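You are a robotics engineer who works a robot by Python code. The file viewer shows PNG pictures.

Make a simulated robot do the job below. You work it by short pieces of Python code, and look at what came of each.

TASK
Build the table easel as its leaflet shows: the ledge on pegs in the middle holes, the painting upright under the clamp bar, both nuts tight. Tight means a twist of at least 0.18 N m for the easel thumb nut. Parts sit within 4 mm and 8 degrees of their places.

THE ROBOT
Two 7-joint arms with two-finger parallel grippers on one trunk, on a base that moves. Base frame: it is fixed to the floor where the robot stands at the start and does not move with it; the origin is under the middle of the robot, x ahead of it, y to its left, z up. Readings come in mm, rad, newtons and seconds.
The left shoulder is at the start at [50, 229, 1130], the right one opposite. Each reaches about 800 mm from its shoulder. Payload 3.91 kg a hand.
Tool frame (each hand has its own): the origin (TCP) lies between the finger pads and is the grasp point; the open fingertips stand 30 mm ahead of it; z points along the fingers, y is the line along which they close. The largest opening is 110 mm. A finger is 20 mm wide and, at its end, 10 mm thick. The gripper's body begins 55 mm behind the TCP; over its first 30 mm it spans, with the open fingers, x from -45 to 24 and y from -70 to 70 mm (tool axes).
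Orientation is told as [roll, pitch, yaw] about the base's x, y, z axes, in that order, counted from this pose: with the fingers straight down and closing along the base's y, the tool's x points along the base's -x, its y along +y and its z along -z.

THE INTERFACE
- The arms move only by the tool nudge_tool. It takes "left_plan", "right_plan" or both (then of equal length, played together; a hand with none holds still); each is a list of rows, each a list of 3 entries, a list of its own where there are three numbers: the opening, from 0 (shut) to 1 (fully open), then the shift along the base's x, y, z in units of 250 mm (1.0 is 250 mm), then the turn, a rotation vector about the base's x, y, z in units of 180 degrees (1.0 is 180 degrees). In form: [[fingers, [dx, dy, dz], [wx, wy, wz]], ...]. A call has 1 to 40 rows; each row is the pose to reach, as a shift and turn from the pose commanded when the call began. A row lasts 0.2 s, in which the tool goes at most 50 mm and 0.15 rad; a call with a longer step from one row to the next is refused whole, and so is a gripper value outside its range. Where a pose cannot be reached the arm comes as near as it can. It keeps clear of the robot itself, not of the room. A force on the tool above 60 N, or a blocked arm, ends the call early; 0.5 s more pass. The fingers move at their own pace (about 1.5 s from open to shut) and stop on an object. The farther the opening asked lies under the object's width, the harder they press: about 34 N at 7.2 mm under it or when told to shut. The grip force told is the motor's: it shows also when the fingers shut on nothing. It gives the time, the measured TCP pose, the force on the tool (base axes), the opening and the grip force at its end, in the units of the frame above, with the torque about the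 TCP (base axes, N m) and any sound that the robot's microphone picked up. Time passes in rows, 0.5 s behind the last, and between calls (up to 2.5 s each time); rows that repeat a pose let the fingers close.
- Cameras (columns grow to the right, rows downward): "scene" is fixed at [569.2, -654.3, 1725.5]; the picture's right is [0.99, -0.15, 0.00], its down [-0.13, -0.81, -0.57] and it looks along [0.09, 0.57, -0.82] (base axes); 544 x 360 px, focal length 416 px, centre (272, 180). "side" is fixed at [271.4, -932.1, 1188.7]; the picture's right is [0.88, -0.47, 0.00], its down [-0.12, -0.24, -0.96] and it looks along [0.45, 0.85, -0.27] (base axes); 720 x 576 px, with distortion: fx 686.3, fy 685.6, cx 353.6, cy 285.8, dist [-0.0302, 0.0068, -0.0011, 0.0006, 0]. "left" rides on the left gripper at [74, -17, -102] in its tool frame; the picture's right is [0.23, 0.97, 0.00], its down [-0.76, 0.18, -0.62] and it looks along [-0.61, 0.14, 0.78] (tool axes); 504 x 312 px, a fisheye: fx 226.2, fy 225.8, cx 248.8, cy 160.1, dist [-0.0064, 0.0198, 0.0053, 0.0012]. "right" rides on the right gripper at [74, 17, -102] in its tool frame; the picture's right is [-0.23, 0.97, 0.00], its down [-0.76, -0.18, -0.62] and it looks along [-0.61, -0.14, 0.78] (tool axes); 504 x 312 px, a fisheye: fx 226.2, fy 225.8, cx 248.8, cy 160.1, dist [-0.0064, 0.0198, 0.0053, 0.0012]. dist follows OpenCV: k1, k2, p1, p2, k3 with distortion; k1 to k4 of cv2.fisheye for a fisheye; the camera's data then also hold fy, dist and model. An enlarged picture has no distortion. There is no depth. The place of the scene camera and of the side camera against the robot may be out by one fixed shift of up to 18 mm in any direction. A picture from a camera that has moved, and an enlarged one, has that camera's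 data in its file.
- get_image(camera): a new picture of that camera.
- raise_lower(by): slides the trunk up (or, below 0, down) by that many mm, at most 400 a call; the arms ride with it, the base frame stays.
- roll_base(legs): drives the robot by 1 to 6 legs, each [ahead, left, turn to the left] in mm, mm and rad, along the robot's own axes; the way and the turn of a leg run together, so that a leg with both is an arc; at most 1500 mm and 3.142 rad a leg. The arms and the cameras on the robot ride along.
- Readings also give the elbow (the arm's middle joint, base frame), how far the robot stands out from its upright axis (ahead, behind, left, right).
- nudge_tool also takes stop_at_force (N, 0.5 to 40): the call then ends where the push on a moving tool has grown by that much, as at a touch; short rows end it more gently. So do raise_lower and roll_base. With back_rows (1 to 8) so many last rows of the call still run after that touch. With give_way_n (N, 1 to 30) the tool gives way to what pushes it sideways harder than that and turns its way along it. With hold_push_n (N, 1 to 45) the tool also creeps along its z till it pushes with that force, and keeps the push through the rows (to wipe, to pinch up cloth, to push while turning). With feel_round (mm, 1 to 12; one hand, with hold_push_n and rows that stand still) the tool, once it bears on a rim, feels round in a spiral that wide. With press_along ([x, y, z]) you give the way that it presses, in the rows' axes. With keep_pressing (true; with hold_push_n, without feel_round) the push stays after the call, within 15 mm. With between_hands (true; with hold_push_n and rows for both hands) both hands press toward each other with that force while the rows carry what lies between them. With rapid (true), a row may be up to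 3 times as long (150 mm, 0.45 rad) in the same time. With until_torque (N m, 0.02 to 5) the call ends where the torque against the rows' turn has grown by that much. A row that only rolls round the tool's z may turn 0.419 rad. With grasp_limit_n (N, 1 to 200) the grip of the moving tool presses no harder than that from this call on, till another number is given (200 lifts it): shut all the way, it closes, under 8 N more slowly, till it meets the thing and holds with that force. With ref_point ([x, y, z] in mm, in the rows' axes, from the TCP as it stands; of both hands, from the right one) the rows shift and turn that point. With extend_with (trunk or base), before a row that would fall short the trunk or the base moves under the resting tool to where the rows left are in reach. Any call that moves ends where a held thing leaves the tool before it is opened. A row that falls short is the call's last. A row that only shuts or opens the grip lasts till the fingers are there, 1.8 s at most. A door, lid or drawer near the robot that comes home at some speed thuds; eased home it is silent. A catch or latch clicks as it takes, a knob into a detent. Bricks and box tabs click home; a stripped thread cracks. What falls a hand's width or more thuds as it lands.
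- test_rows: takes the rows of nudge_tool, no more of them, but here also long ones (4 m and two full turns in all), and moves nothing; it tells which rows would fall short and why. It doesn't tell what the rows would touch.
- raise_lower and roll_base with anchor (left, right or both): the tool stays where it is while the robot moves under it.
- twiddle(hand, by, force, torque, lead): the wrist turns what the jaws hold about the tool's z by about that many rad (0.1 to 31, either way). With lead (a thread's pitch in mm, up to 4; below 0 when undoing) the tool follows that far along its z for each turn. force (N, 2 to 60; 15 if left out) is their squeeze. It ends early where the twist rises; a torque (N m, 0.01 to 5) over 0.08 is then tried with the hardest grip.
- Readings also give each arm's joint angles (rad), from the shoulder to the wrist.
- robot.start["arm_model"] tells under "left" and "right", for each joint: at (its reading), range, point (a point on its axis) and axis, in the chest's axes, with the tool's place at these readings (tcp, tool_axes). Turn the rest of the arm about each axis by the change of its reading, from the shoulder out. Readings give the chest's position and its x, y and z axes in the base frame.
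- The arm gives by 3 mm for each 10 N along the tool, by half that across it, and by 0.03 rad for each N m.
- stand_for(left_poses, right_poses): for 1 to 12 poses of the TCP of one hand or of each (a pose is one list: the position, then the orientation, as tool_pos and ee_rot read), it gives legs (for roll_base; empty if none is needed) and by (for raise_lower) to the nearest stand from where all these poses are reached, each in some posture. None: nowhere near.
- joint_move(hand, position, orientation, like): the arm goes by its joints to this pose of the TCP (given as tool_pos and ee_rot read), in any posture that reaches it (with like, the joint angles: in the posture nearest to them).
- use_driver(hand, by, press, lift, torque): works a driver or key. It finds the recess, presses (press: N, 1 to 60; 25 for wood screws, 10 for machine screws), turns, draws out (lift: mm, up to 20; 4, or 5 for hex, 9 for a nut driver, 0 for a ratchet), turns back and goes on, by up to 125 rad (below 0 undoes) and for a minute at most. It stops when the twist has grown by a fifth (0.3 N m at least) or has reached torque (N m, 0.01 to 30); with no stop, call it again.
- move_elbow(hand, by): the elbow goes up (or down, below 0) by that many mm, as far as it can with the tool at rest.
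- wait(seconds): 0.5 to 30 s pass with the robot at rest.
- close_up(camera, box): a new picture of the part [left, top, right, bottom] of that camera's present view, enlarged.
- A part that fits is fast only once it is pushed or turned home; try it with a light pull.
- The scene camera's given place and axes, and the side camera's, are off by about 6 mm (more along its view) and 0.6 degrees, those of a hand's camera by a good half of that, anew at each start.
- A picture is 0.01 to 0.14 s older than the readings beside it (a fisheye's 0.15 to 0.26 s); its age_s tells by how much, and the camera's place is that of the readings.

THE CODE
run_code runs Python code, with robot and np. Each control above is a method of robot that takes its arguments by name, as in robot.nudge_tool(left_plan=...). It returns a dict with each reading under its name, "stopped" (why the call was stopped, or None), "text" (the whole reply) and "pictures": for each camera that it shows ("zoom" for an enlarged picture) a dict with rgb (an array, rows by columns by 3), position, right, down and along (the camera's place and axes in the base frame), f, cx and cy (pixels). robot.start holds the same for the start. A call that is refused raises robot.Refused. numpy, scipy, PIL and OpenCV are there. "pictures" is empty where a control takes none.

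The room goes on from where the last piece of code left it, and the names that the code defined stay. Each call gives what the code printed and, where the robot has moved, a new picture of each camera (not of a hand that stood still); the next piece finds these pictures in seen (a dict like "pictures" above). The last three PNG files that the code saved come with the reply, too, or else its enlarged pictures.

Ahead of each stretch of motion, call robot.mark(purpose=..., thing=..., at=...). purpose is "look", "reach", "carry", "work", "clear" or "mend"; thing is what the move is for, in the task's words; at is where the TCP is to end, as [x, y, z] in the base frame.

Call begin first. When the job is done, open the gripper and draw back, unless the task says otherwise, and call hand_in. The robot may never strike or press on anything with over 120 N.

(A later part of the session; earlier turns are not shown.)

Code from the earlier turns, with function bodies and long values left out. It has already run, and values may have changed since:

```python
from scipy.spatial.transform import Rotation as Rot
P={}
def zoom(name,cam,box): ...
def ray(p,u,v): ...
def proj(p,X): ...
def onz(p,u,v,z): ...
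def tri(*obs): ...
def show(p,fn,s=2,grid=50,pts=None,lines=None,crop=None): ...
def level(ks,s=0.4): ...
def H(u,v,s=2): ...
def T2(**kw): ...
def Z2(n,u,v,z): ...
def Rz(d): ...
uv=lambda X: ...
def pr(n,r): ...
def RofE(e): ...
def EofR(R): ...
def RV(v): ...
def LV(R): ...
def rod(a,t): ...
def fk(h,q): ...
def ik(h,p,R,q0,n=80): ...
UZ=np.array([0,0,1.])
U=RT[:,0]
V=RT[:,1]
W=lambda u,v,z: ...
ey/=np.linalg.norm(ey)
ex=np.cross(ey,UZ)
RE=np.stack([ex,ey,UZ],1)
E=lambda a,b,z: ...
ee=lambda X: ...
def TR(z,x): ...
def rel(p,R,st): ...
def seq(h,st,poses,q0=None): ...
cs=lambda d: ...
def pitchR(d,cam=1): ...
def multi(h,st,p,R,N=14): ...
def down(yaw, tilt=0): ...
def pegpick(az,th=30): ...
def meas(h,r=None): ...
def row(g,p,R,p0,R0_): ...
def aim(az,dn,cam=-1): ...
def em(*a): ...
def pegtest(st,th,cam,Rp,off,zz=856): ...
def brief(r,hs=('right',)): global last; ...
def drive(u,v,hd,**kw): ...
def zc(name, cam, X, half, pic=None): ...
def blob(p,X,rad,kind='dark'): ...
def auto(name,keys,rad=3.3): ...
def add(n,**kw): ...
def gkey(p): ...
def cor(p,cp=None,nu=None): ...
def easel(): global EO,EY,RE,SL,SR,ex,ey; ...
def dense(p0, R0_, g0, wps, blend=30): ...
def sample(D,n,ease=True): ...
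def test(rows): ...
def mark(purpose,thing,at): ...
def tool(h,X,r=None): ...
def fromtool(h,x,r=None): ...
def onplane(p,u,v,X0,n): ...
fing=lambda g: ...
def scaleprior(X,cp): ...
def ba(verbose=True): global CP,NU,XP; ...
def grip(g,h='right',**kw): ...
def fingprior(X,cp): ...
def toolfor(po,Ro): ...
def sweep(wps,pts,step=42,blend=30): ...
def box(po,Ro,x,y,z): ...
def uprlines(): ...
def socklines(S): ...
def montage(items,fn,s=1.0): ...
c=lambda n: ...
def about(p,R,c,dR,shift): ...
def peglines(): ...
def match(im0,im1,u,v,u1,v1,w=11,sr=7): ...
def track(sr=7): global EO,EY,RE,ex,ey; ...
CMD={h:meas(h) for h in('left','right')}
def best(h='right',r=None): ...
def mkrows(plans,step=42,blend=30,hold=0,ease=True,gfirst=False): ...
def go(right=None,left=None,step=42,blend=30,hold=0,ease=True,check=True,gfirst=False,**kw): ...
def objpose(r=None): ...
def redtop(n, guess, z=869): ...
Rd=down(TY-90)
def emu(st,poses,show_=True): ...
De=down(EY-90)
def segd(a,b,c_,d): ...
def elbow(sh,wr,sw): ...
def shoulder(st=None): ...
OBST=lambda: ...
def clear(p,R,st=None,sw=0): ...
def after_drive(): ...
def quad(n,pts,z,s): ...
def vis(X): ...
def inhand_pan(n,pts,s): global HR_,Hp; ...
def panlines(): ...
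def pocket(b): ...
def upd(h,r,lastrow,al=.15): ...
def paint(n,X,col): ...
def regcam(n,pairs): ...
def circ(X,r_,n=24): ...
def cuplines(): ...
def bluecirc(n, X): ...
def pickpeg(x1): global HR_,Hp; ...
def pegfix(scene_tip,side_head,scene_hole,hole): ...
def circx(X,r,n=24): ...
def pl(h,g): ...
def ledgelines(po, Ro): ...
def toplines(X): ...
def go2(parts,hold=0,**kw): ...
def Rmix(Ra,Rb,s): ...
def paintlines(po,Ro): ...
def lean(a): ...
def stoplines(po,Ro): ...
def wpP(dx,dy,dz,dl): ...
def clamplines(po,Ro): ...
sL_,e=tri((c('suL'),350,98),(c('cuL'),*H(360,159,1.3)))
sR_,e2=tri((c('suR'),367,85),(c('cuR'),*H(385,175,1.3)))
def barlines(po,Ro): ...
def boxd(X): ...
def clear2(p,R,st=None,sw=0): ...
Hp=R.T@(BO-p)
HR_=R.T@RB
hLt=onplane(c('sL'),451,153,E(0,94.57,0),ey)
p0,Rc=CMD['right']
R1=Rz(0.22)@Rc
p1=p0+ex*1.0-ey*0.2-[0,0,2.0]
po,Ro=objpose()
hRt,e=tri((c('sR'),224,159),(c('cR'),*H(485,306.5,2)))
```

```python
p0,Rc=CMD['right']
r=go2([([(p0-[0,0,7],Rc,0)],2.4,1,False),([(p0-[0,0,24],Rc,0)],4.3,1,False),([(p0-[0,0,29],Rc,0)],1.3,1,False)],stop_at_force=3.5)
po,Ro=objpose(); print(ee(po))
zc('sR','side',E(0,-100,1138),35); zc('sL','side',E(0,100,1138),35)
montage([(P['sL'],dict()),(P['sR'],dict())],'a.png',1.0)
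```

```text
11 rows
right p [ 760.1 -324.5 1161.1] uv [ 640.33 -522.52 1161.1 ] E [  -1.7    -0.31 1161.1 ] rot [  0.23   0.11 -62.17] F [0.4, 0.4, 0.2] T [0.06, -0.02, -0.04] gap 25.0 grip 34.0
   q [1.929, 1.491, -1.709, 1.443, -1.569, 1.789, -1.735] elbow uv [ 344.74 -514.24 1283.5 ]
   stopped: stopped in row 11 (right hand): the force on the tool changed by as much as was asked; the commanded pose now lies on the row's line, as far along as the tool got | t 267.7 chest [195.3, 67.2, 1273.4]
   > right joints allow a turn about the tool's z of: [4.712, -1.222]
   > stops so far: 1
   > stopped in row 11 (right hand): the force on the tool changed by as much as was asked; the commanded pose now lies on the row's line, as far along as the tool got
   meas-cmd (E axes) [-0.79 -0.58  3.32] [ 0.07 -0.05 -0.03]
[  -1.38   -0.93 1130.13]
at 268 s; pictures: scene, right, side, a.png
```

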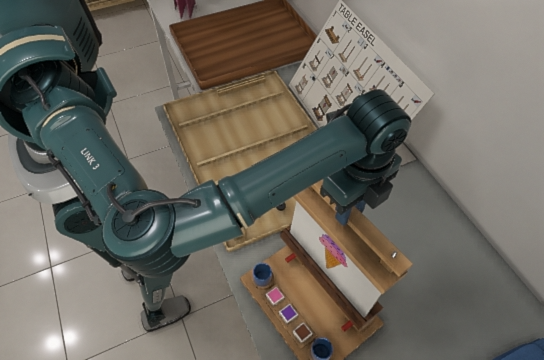

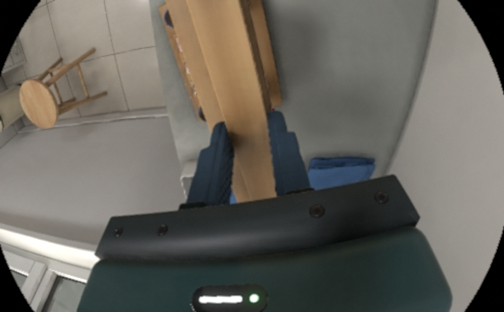

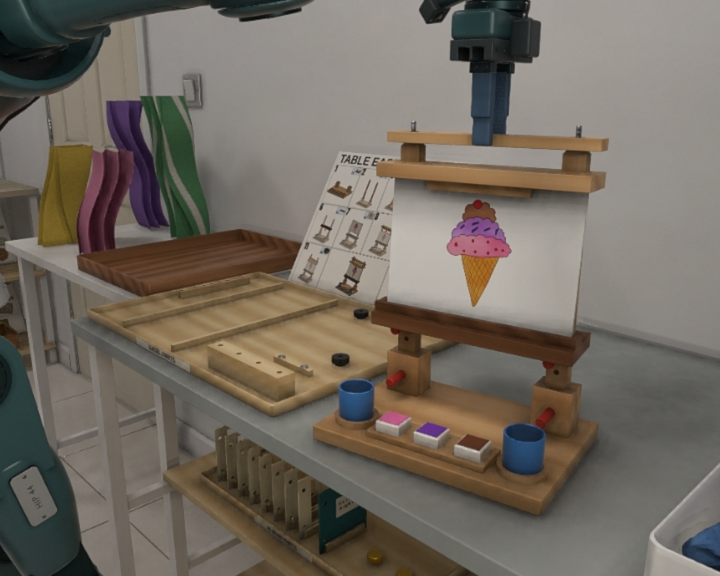

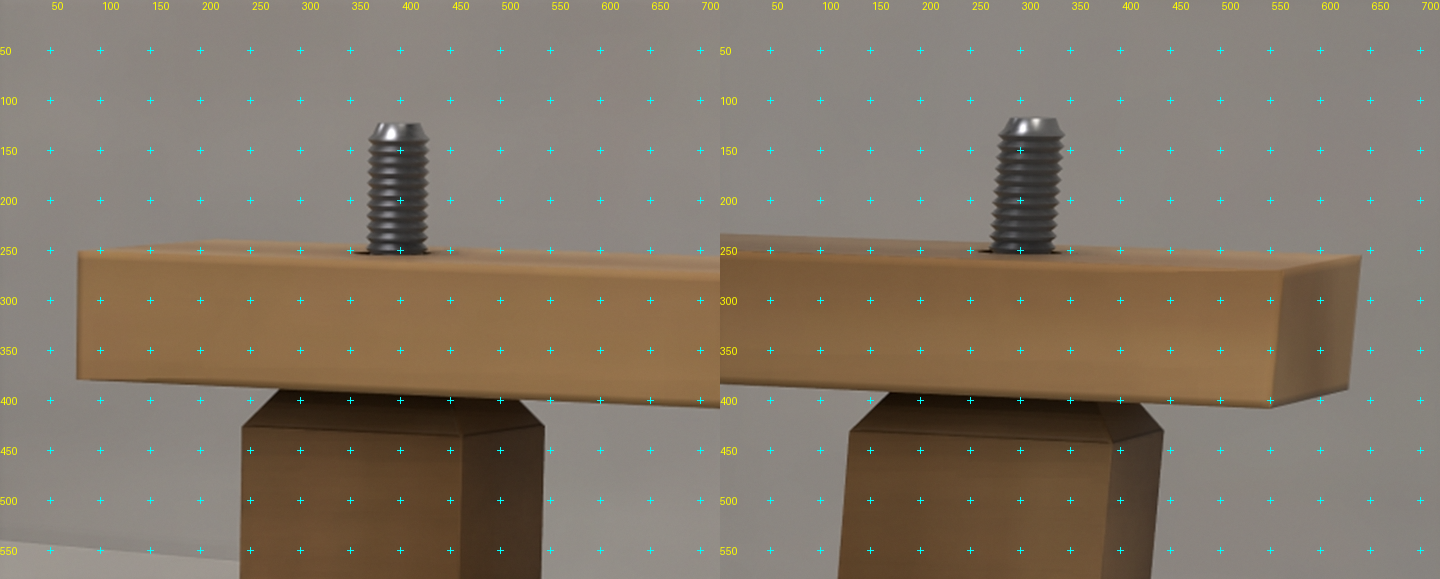

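```python
TOPBAR=True
w1=onz(c('sA'),*H(397,392,1.1),816.6); w2=onz(c('sA'),*H(663,510,1.1),816.6); print(uv(w1),uv(w2))
WS={'1':W(579.1,-223.4,816.6),'2':W(578.5,-275,816.6)}
p0,Rc=CMD['right']
mark('clear','top bar',p0+[0,0,45])
grip(0.33)
pg=WS['2']+[0,0,26]
mark('reach','washer',pg)
wp=[(p0+[0,0,42],Rc,0.33),(W(590,-330,1205),Rmix(De,Rd,.5),0.2),(W(578,-272,1080),Rd,0.19),(pg+[0,0,60],Rd,0.19),(pg+[0,0,13],Rd,0.19)]
D=dense(p0,Rc,0,wp,40); S,_=sample(D,18,True)
for x in S:
    R=Rot.from_quat(x[3:7]).as_matrix()
    print(uv(x[:3]),min(clear2(x[:3],R,sw=sw)[0] for sw in (0,10,20)),round(min(boxd(x[:3]+R@np.array(q_,float)) for q_ in [(a,b,30) for a in(-10,10) for b in (-25,0,25)]+[(-46,b,-55) for b in(-70,0,70)])))
```

```text
[ 580.03 -222.32  816.6 ] [ 579.19 -274.19  816.6 ]
right p [ 760.2 -324.5 1161.1] uv [ 640.43 -522.55 1161.1 ] E [  -1.61   -0.35 1161.1 ] rot [  0.23   0.11 -62.17] F [-0.3, -0.2, 0.1] T [-0.03, 0.0, -0.05] gap 36.0 grip 0.1
   q [1.929, 1.491, -1.709, 1.443, -1.569, 1.789, -1.735] elbow uv [ 344.74 -514.24 1283.5 ]
   stopped: None | t 268.3 chest [195.3, 67.2, 1273.4]
   > right joints allow a turn about the tool's z of: [4.712, -1.222]
   > stops so far: 1
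[ 640.67 -523.15 1180.88] 182 9
[ 634.22 -498.56 1201.87] 195 30
[ 625.38 -464.84 1204.03] 193 23
[ 616.49 -430.96 1204.27] 193 19
[ 607.6  -397.07 1204.52] 193 23
[ 598.71 -363.19 1204.48] 197 44
[ 590.75 -331.67 1192.79] 192 65
[ 586.16 -311.45 1165.02] 173 82
[ 583.12 -296.76 1133.36] 153 80
[ 580.23 -282.79 1101.38] 135 77
[ 578.5  -274.46 1067.46] 114 82
[ 578.13 -272.8  1032.51] 94 82
[ 578.23 -273.4   997.48] 76 87
[ 578.33 -273.99  962.45] 66 98
[ 578.43 -274.55  927.42] 55 89
[ 578.49 -274.92  892.39] 46 80
[ 578.5  -275.    867.86] 41 80
[ 578.5 -275.   855.6] 39 80
at 268 s; pictures: scene, right, side
```

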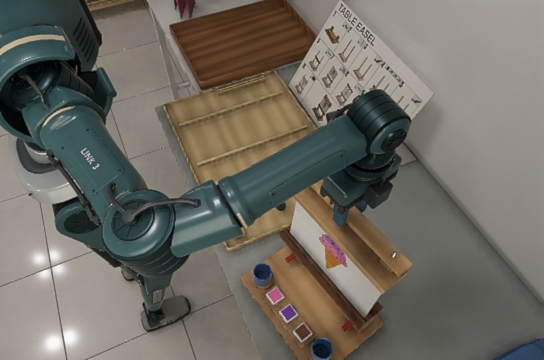

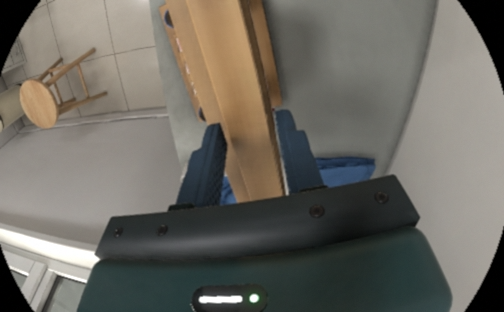

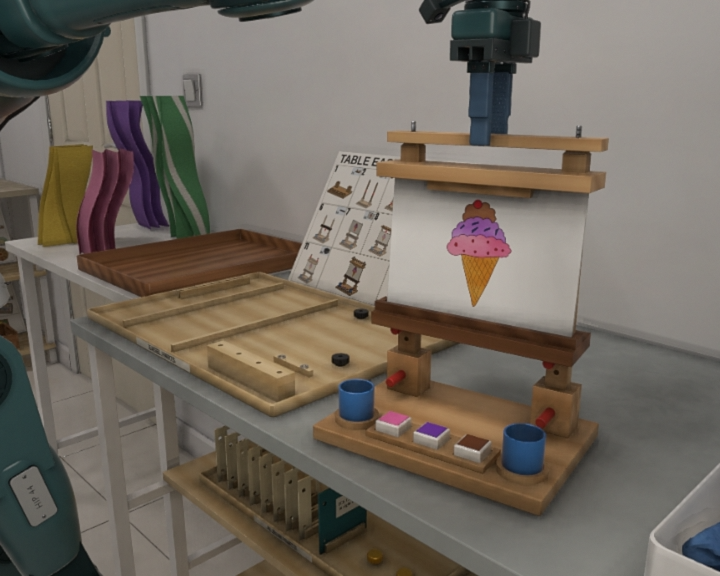

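```python
wp[0]=(p0+[0,0,48],Rc,0.33)
r=go(right=wp,blend=40,hold=2)
wq=WS['2']
zc('s17','side',wq+[0,0,6],30); zc('r17','right',wq,30); zc('c17','scene',wq,40)
def ring(X,r,R=np.eye(3),n=24): return [X+R@np.array([r*np.cos(a),r*np.sin(a),0]) for a in np.linspace(0,2*np.pi,n+1)]
def washlines(X,R=np.eye(3)): return [ring(X,6,R),ring(X,3.2,R),ring(X-R[:,2]*1.6,6,R)]
L=washlines(wq)+fing(21)
show(c('s17'),'a.png',1.3,lines=L); show(c('r17'),'b.png',1.5,lines=L); show(c('c17'),'c.png',1.5,lines=L)
```

```text
18 rows
right p [ 632.  -103.8  855.7] uv [ 578.45 -274.95  855.7 ] E [-12.5  254.65 855.7 ] rot [ -0.29  -0.11 -73.68] F [0.6, -0.1, -0.4] T [-0.03, 0.01, 0.01] gap 21.3 grip 0.0
   q [1.279, 1.133, -2.025, 1.913, -1.986, 0.962, -0.543] elbow uv [ 439.4  -470.78 1224.9 ]
   stopped: None | t 272.0 chest [194.7, 67.8, 1276.0]
   > right joints allow a turn about the tool's z of: [3.665, -2.618]
   > stops so far: 1
   meas-cmd (E axes) [-0.73  0.18  0.16] [-0.02  0.34  0.22]
at 272 s; pictures: scene, right, side, a.png, b.png, c.png
```

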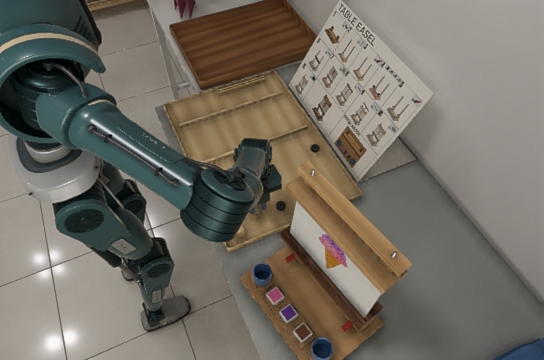

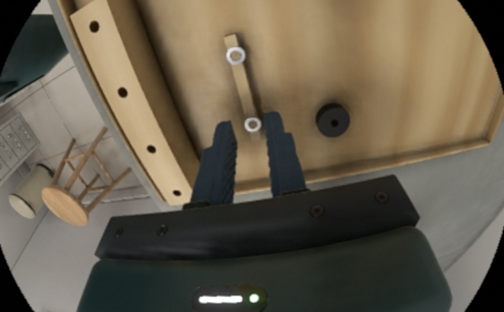

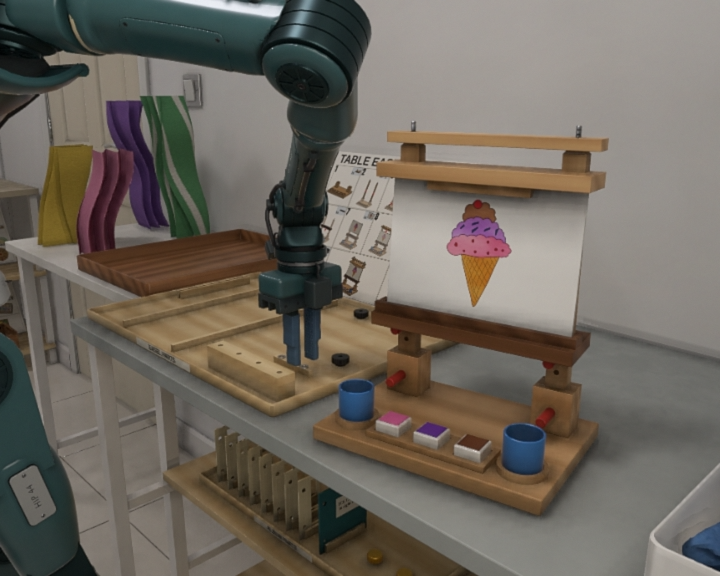

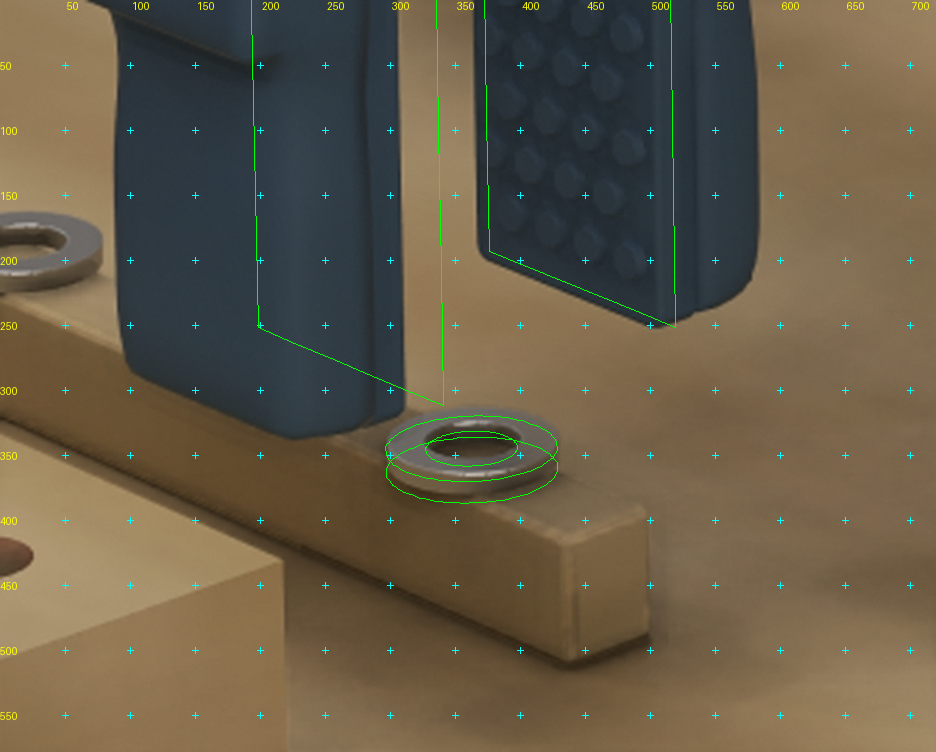

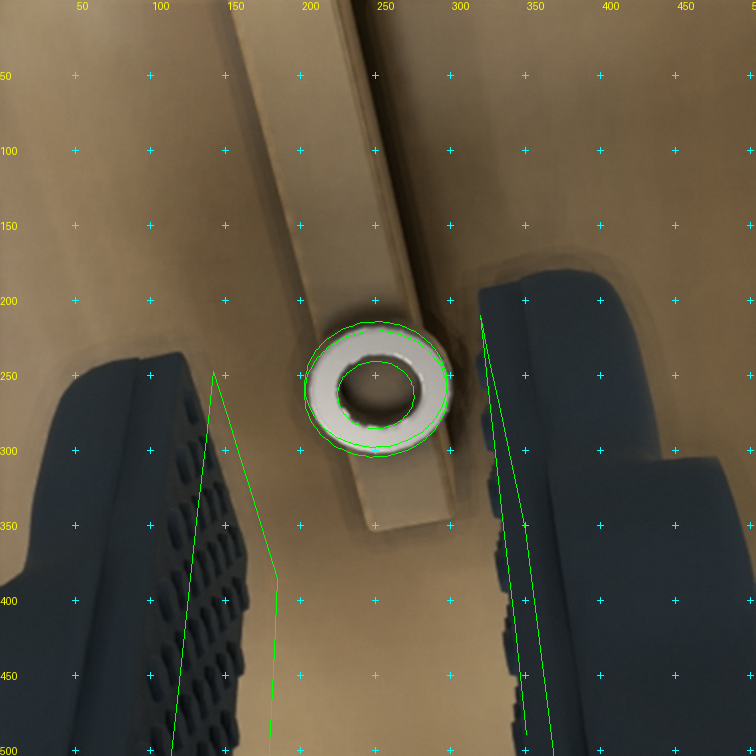

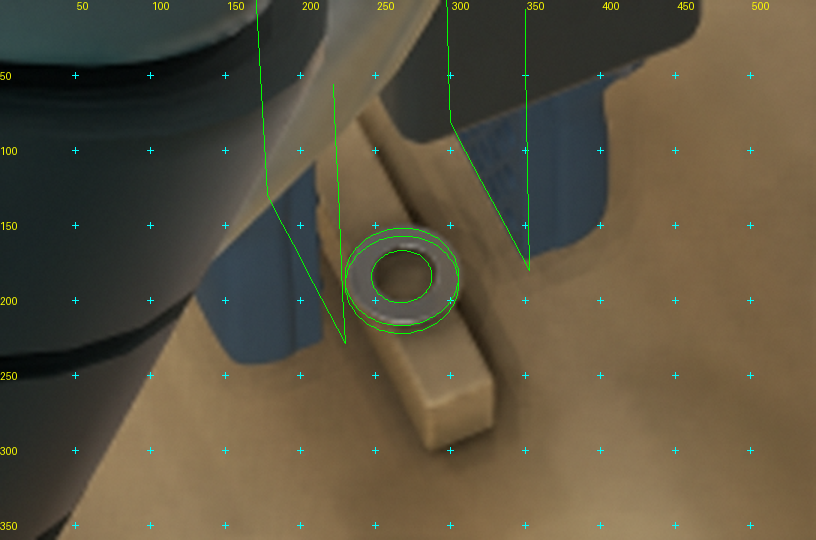

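```python
p0,Rc=CMD['right']
p1=p0+U*1.1-V*0.7-[0,0,12.8]
r=go2([([(p1,Rd,0.19)],4.5,1,False)],stop_at_force=4)
zc('r18','right',wq,30); zc('s18','side',wq+[0,0,4],25)
show(c('r18'),'a.png',1.4); show(c('s18'),'b.png',1.2)
```

```text
3 rows
right p [ 632.6 -103.1  842.5] uv [ 579.22 -274.45  842.5 ] E [-11.65 254.99 842.5 ] rot [ -0.29  -0.11 -73.68] F [0.1, -0.9, 0.9] T [0.01, 0.0, 0.0] gap 21.3 grip 0.0
   q [1.299, 1.1, -2.084, 1.874, -1.984, 0.915, -0.532] elbow uv [ 449.03 -465.54 1222.4 ]
   stopped: None | t 273.0 chest [194.4, 69.2, 1275.1]
   > right joints allow a turn about the tool's z of: [3.665, -2.618]
   > stops so far: 1
   meas-cmd (E axes) [ 0.24  1.01 -0.01] [-0.08  0.31  0.16]
at 273 s; pictures: scene, right, side, a.png, b.png
```

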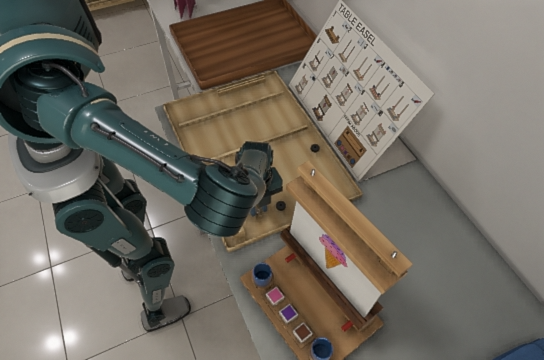

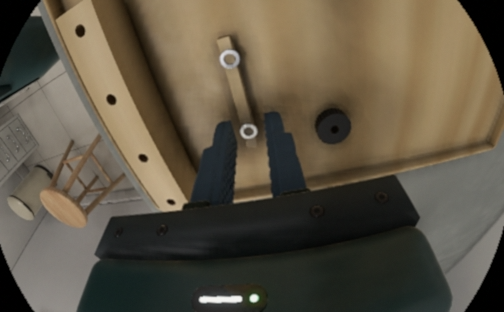

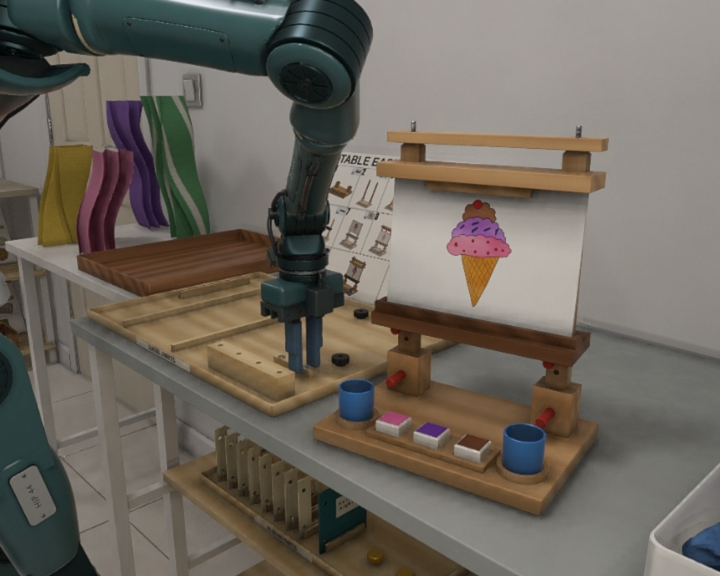

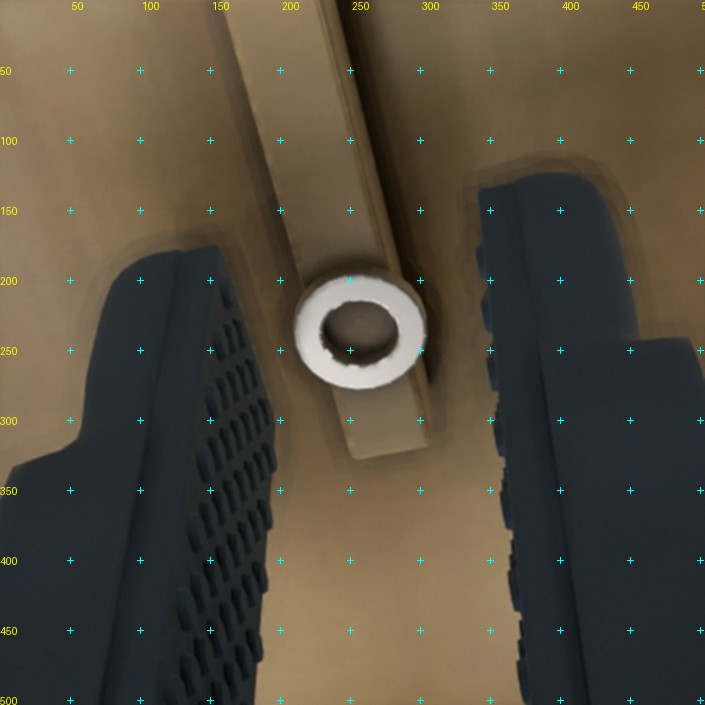

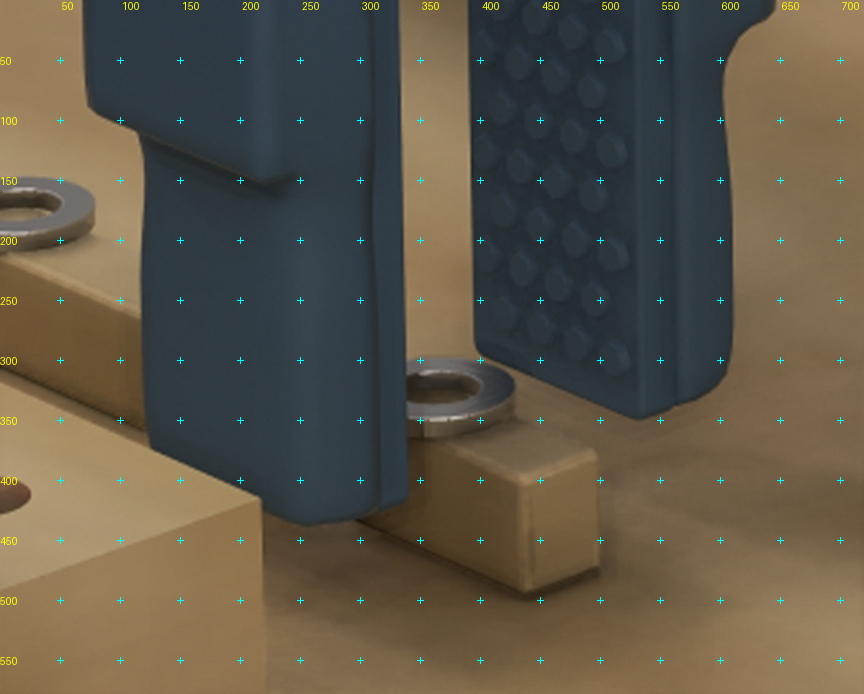

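```python
grip(0,grasp_limit_n=10)
zc('r18','right',wq,30); zc('s18','side',wq+[0,0,4],25)
show(c('r18'),'a.png',1.4); show(c('s18'),'b.png',1.2)
```

```text
right p [ 632.6 -102.9  842.7] uv [ 579.27 -274.26  842.7 ] E [-11.56 255.17 842.7 ] rot [ -0.29  -0.11 -73.68] F [0.4, 0.0, 0.8] T [-0.01, 0.0, -0.01] gap 11.5 grip 9.6
   q [1.299, 1.1, -2.082, 1.874, -1.984, 0.915, -0.532] elbow uv [ 449.03 -465.54 1222.4 ]
   stopped: None | t 274.2 chest [194.3, 69.3, 1275.0]
   > right joints allow a turn about the tool's z of: [3.665, -2.618]
   > stops so far: 1
at 274 s; pictures: scene, right, side, a.png, b.png
```

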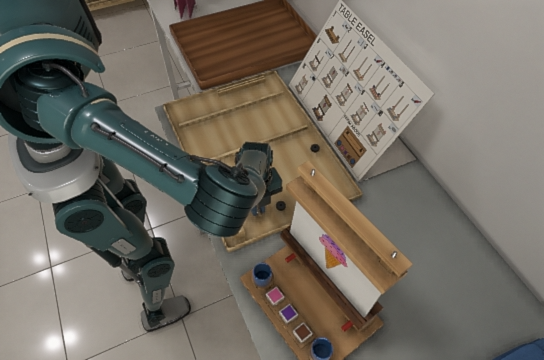

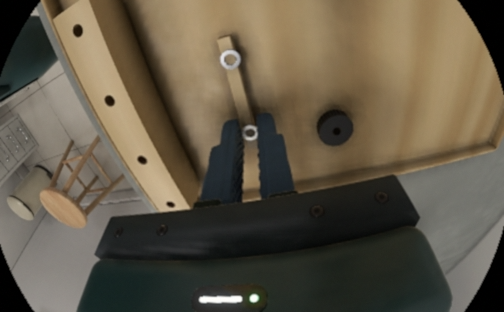

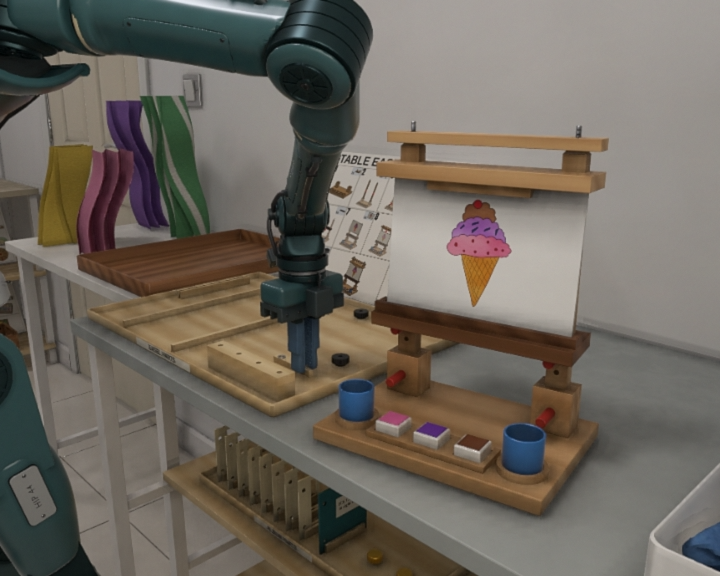

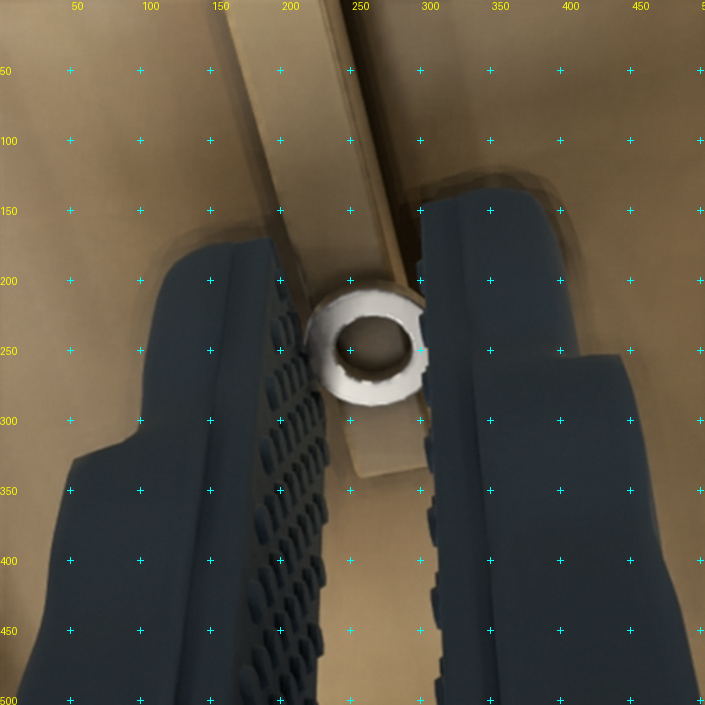

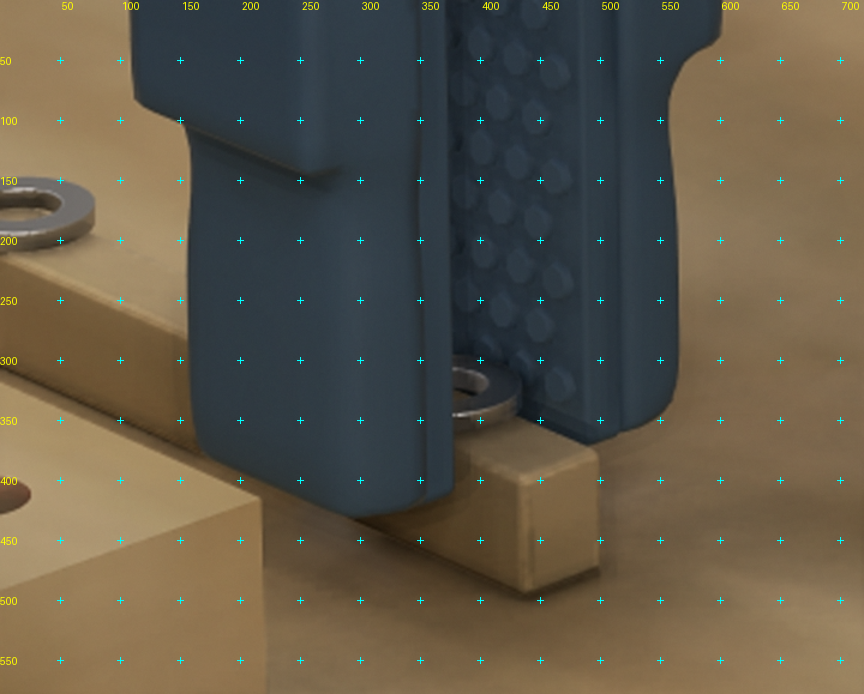

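```python
Hp=np.array([0,0,25.9]); HR_=np.diag([1.,-1,-1])
p0,Rc=CMD['right']
pt=sL_*[1,1,0]+ex*1.2-ey*0.3+[0,0,1184.5]
mark('carry','washer',pt-[0,0,13])
wp=[(p0+[0,0,200],Rd,0),(W(585,-310,1200),Rmix(Rd,De,.7),0),(pt+[0,0,20],De,0)]
D=dense(p0,Rc,0,wp,50); S,_=sample(D,14,True)
for x in S:
    R=Rot.from_quat(x[3:7]).as_matrix()
    print(uv(x[:3]),min(clear2(x[:3],R,sw=sw)[0] for sw in (0,10,20)),round(min(boxd(x[:3]+R@np.array(q_,float)) for q_ in [(a,b,30) for a in(-10,10) for b in (-16,0,16)]+[(-46,b,-55) for b in(-70,0,70)])))
r=go2([(wp,42,50,True),([(pt,De,0)],7,1,False)],hold=2)
def studpics(s):
    zc('sS','side',s+[0,0,3],22); zc('rS','right',s+[0,0,3],25); zc('cS','scene',s+[0,0,3],35)
    show(c('sS'),'a.png',1.3,pts=[s]); show(c('rS'),'b.png',1.8,pts=[s]); show(c('cS'),'c.png',1.3,pts=[s])
studpics(sL_)
```

```text
[ 579.49 -275.54  863.41] 40 79
[ 579.49 -275.54  900.84] 48 80
[ 579.49 -275.54  938.27] 59 93
[ 579.49 -275.54  975.71] 68 95
[ 579.57 -276.02 1013.13] 82 81
[ 580.08 -279.2  1050.42] 102 78
[ 581.06 -285.33 1087.32] 125 75
[ 582.33 -293.31 1123.87] 148 78
[ 583.79 -301.86 1160.26] 173 94
[ 589.3  -322.44 1190.3 ] 191 75
[ 599.6  -356.04 1201.7 ] 195 49
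[ 610.9  -391.69 1203.09] 191 25
[ 618.82 -416.66 1204.03] 191 19
[ 622.78 -429.14 1204.5 ] 192 19
18 rows
right p [ 717.3 -237.6 1185. ] uv [ 623.3  -427.16 1185.  ] E [   0.81   96.53 1185.  ] rot [  0.06   0.06 -62.17] F [0.1, -0.3, 0.2] T [0.0, 0.0, -0.01] gap 11.5 grip 9.6
   q [1.819, 1.485, -1.518, 1.754, -1.494, 1.859, -1.403] elbow uv [ 349.53 -511.35 1285.3 ]
   stopped: None | t 277.9 chest [194.3, 69.3, 1275.0]
   > right joints allow a turn about the tool's z of: [4.363, -1.571]
   > stops so far: 1
   meas-cmd (E axes) [1.31 1.51 0.48] [ 0.01 -0.11  0.1 ]
at 278 s; pictures: scene, right, side, a.png, b.png, c.png
```

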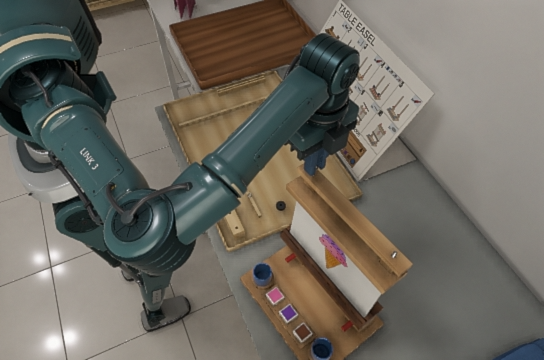

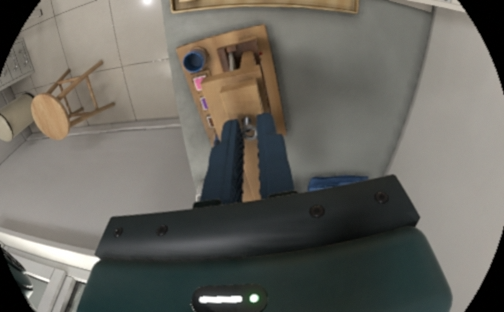

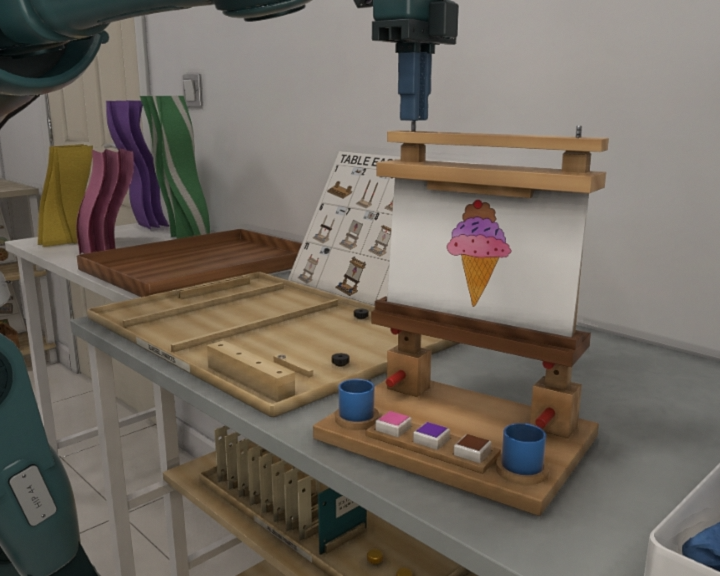

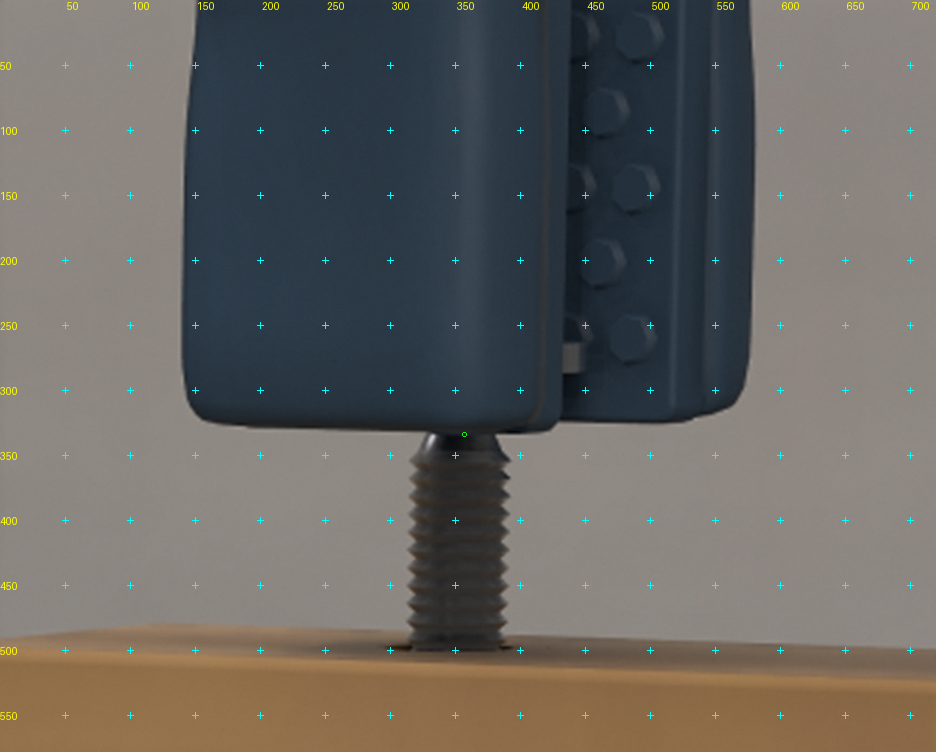

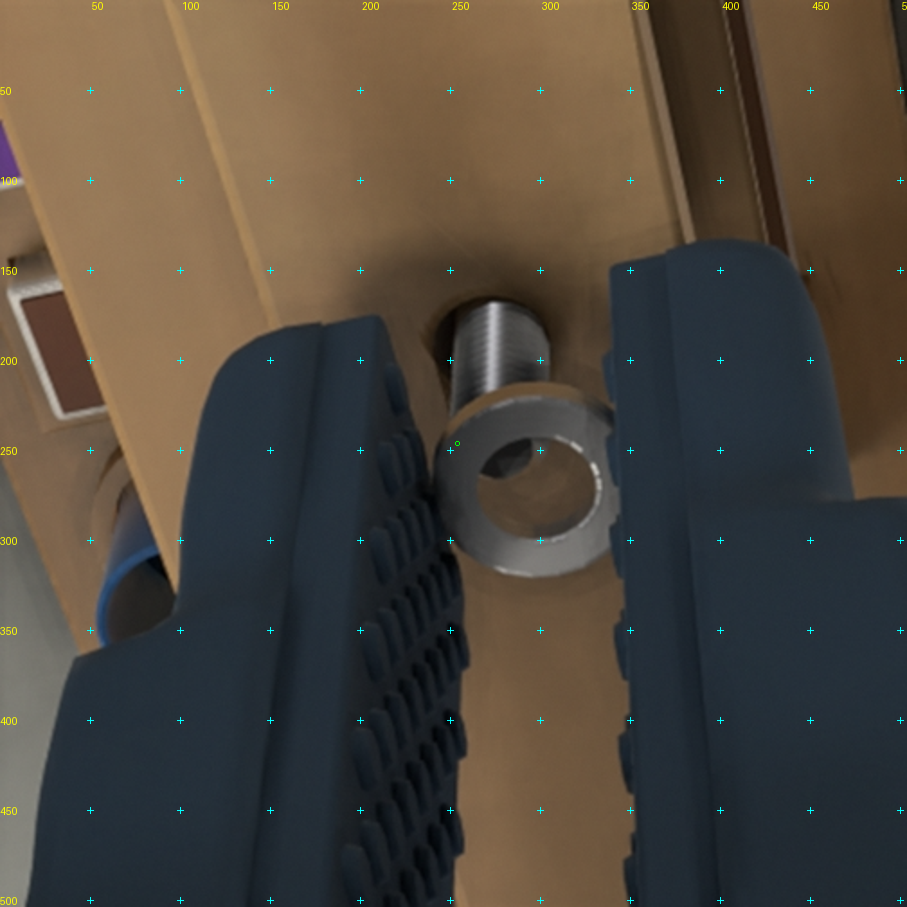

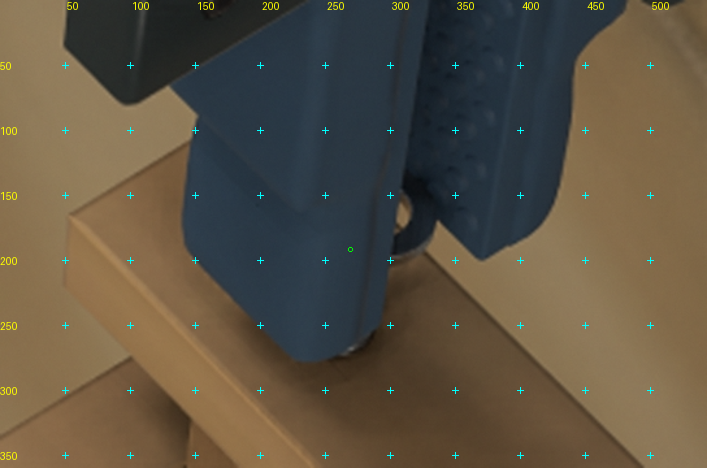

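```python
def reloff(wpx,spx,dz,zt=25.9,name='rS',s=1.8):
    q=c(name); zc_=q['position'][2]-102-zt
    w=onz(q,*H(*wpx,s),zc_); t=onz(q,*H(*spx,s),zc_-dz)
    return w,t,RE.T@(t-w)
zw=onplane(c('sS'),*H(575,342,1.3),sL_+ex*3.5,ex); zs=onplane(c('sS'),*H(461,433,1.3),sL_,ex); print(ee(zw),ee(zs))
w,t,d=reloff((538,487),(501,447),zw[2]-1153.05); print(d)
print('side check: washer right edge',ee(onplane(c('sS'),*H(585,357,1.3),sL_,ex))[1]+6/np.cos(np.radians(33)),'stud',ee(onplane(c('sS'),*H(460,470,1.3),sL_,ex))[1])
show(c('rS'),'b.png',1.8,lines=washlines(w)+[ring(t,2.1),ring(t-UZ*1.6,2.9),ring(t-UZ*12,2.9)])
```

```text
[   2.2    89.89 1158.22] [  -1.3    95.25 1153.14]
[-2.16 -0.02 -5.17]
side check: washer right edge 94.417481044947 stud 95.25852274207068
at 278 s; pictures: b.png
```

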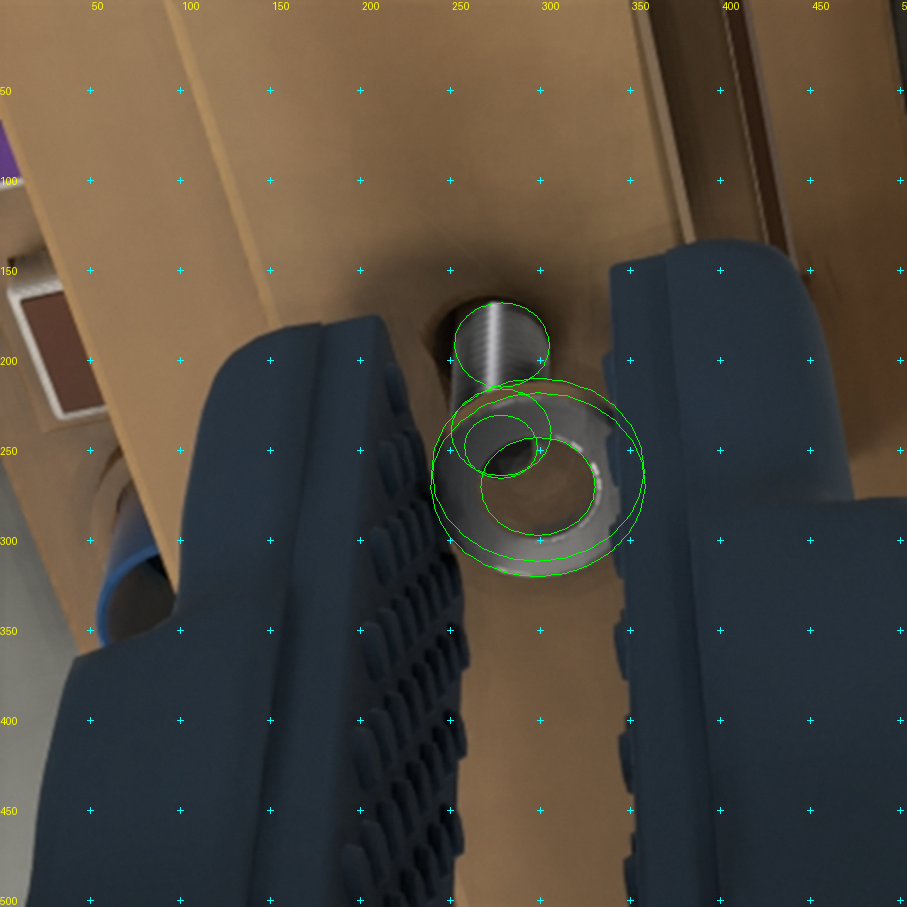

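```python
p0,Rc=CMD['right']
r=go2([([(p0-ex*1.15-ey*0.1-[0,0,1.7],Rc,0)],1.2,1,False)],stop_at_force=4)
studpics(sL_)
```

```text
2 rows
right p [ 718.6 -238.6 1182.9] uv [ 624.28 -428.48 1182.9 ] E [   1.5    95.04 1182.9 ] rot [  0.06   0.06 -62.17] F [0.1, 0.3, 0.1] T [0.03, 0.01, -0.03] gap 11.5 grip 8.9
   q [1.815, 1.491, -1.518, 1.759, -1.494, 1.855, -1.403] elbow uv [ 343.33 -513.   1288.1 ]
   stopped: None | t 278.7 chest [194.4, 69.3, 1275.0]
   > right joints allow a turn about the tool's z of: [4.363, -1.571]
   > stops so far: 1
   meas-cmd (E axes) [1.96 0.51 0.17] [ 0.04 -0.09  0.05]
at 279 s; pictures: scene, side, a.png, b.png, c.png
```

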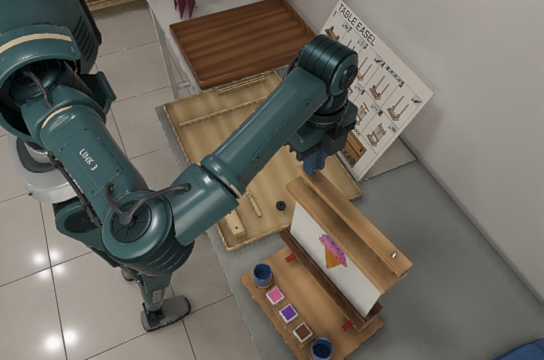

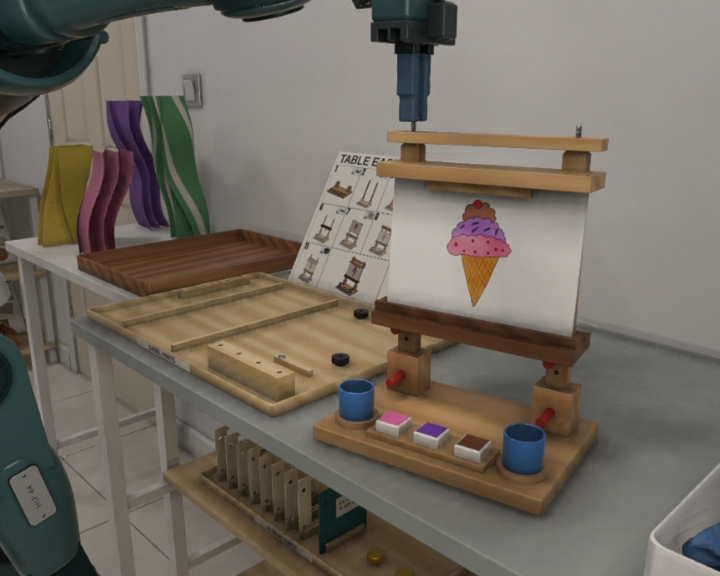

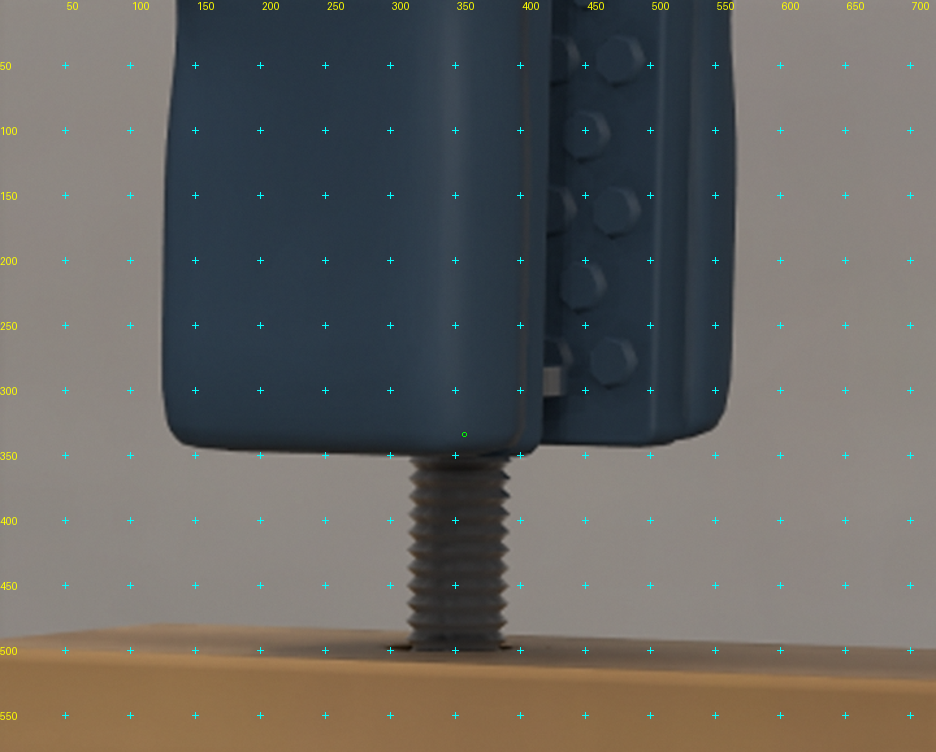

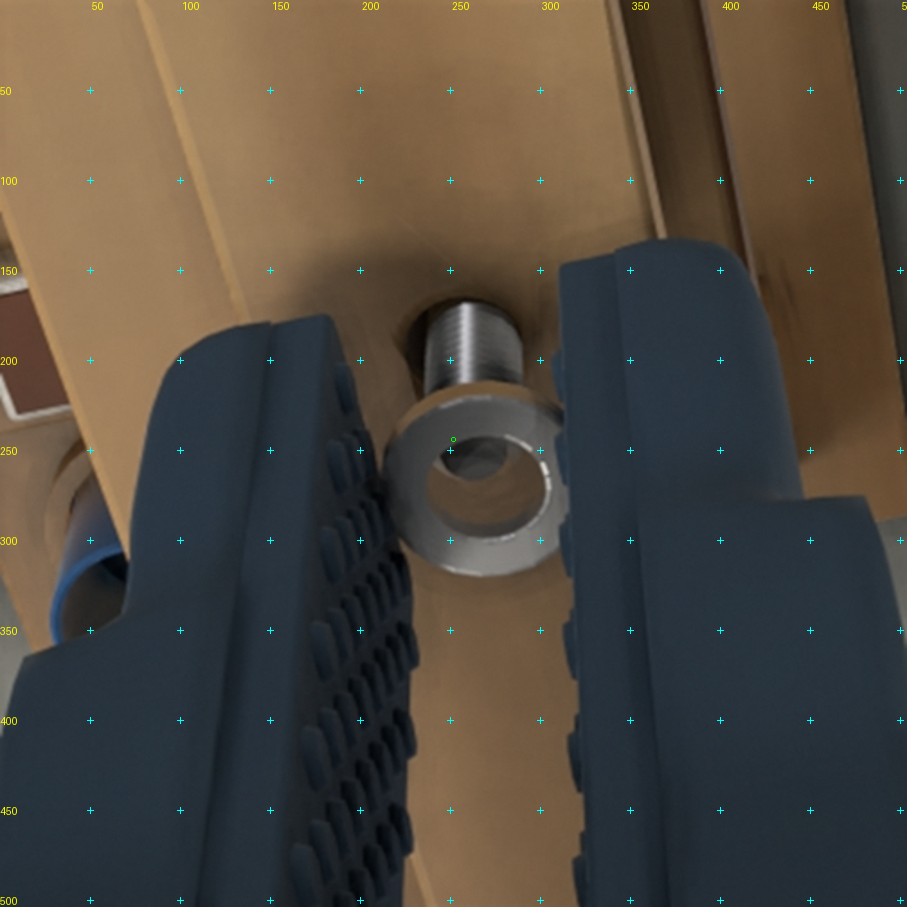

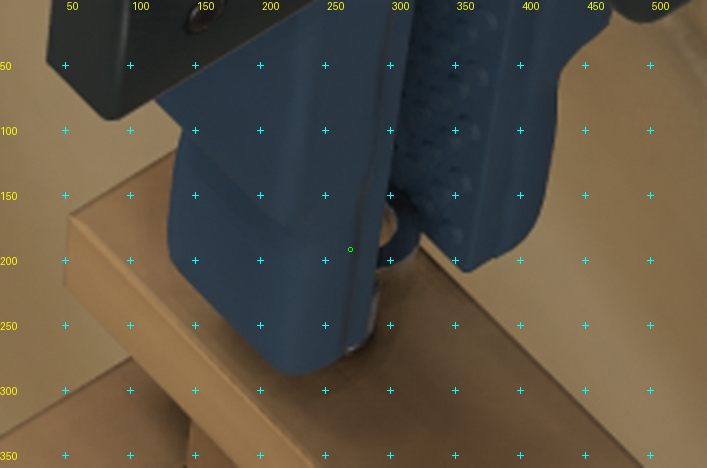

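```python
zw=onplane(c('sS'),*H(555,367,1.3),sL_+ex*3.5,ex); print(ee(zw))
w,t,d=reloff((487,486),(473,449),zw[2]-1153.05); print(d)
print('side: washer centre',ee(onplane(c('sS'),*H(565,380,1.3),sL_,ex))[1]+6/np.cos(np.radians(33)),'stud',ee(onplane(c('sS'),*H(460,470,1.3),sL_,ex))[1])
```

```text
[   2.2    91.15 1156.81]
[-0.71  0.32 -3.76]
side: washer centre 95.68035932815374 stud 95.25852274207068
at 279 s; pictures: none, as the robot has not moved
```

```python
studpics(sL_); print(P['rS'].keys(), P['rS'].get('age_s'))
```

```text
dict_keys(['position', 'right', 'down', 'along', 'f', 'cx', 'cy', 'age_s', 'rgb', 'cam']) 0.22
at 279 s; pictures: a.png, b.png, c.png
```

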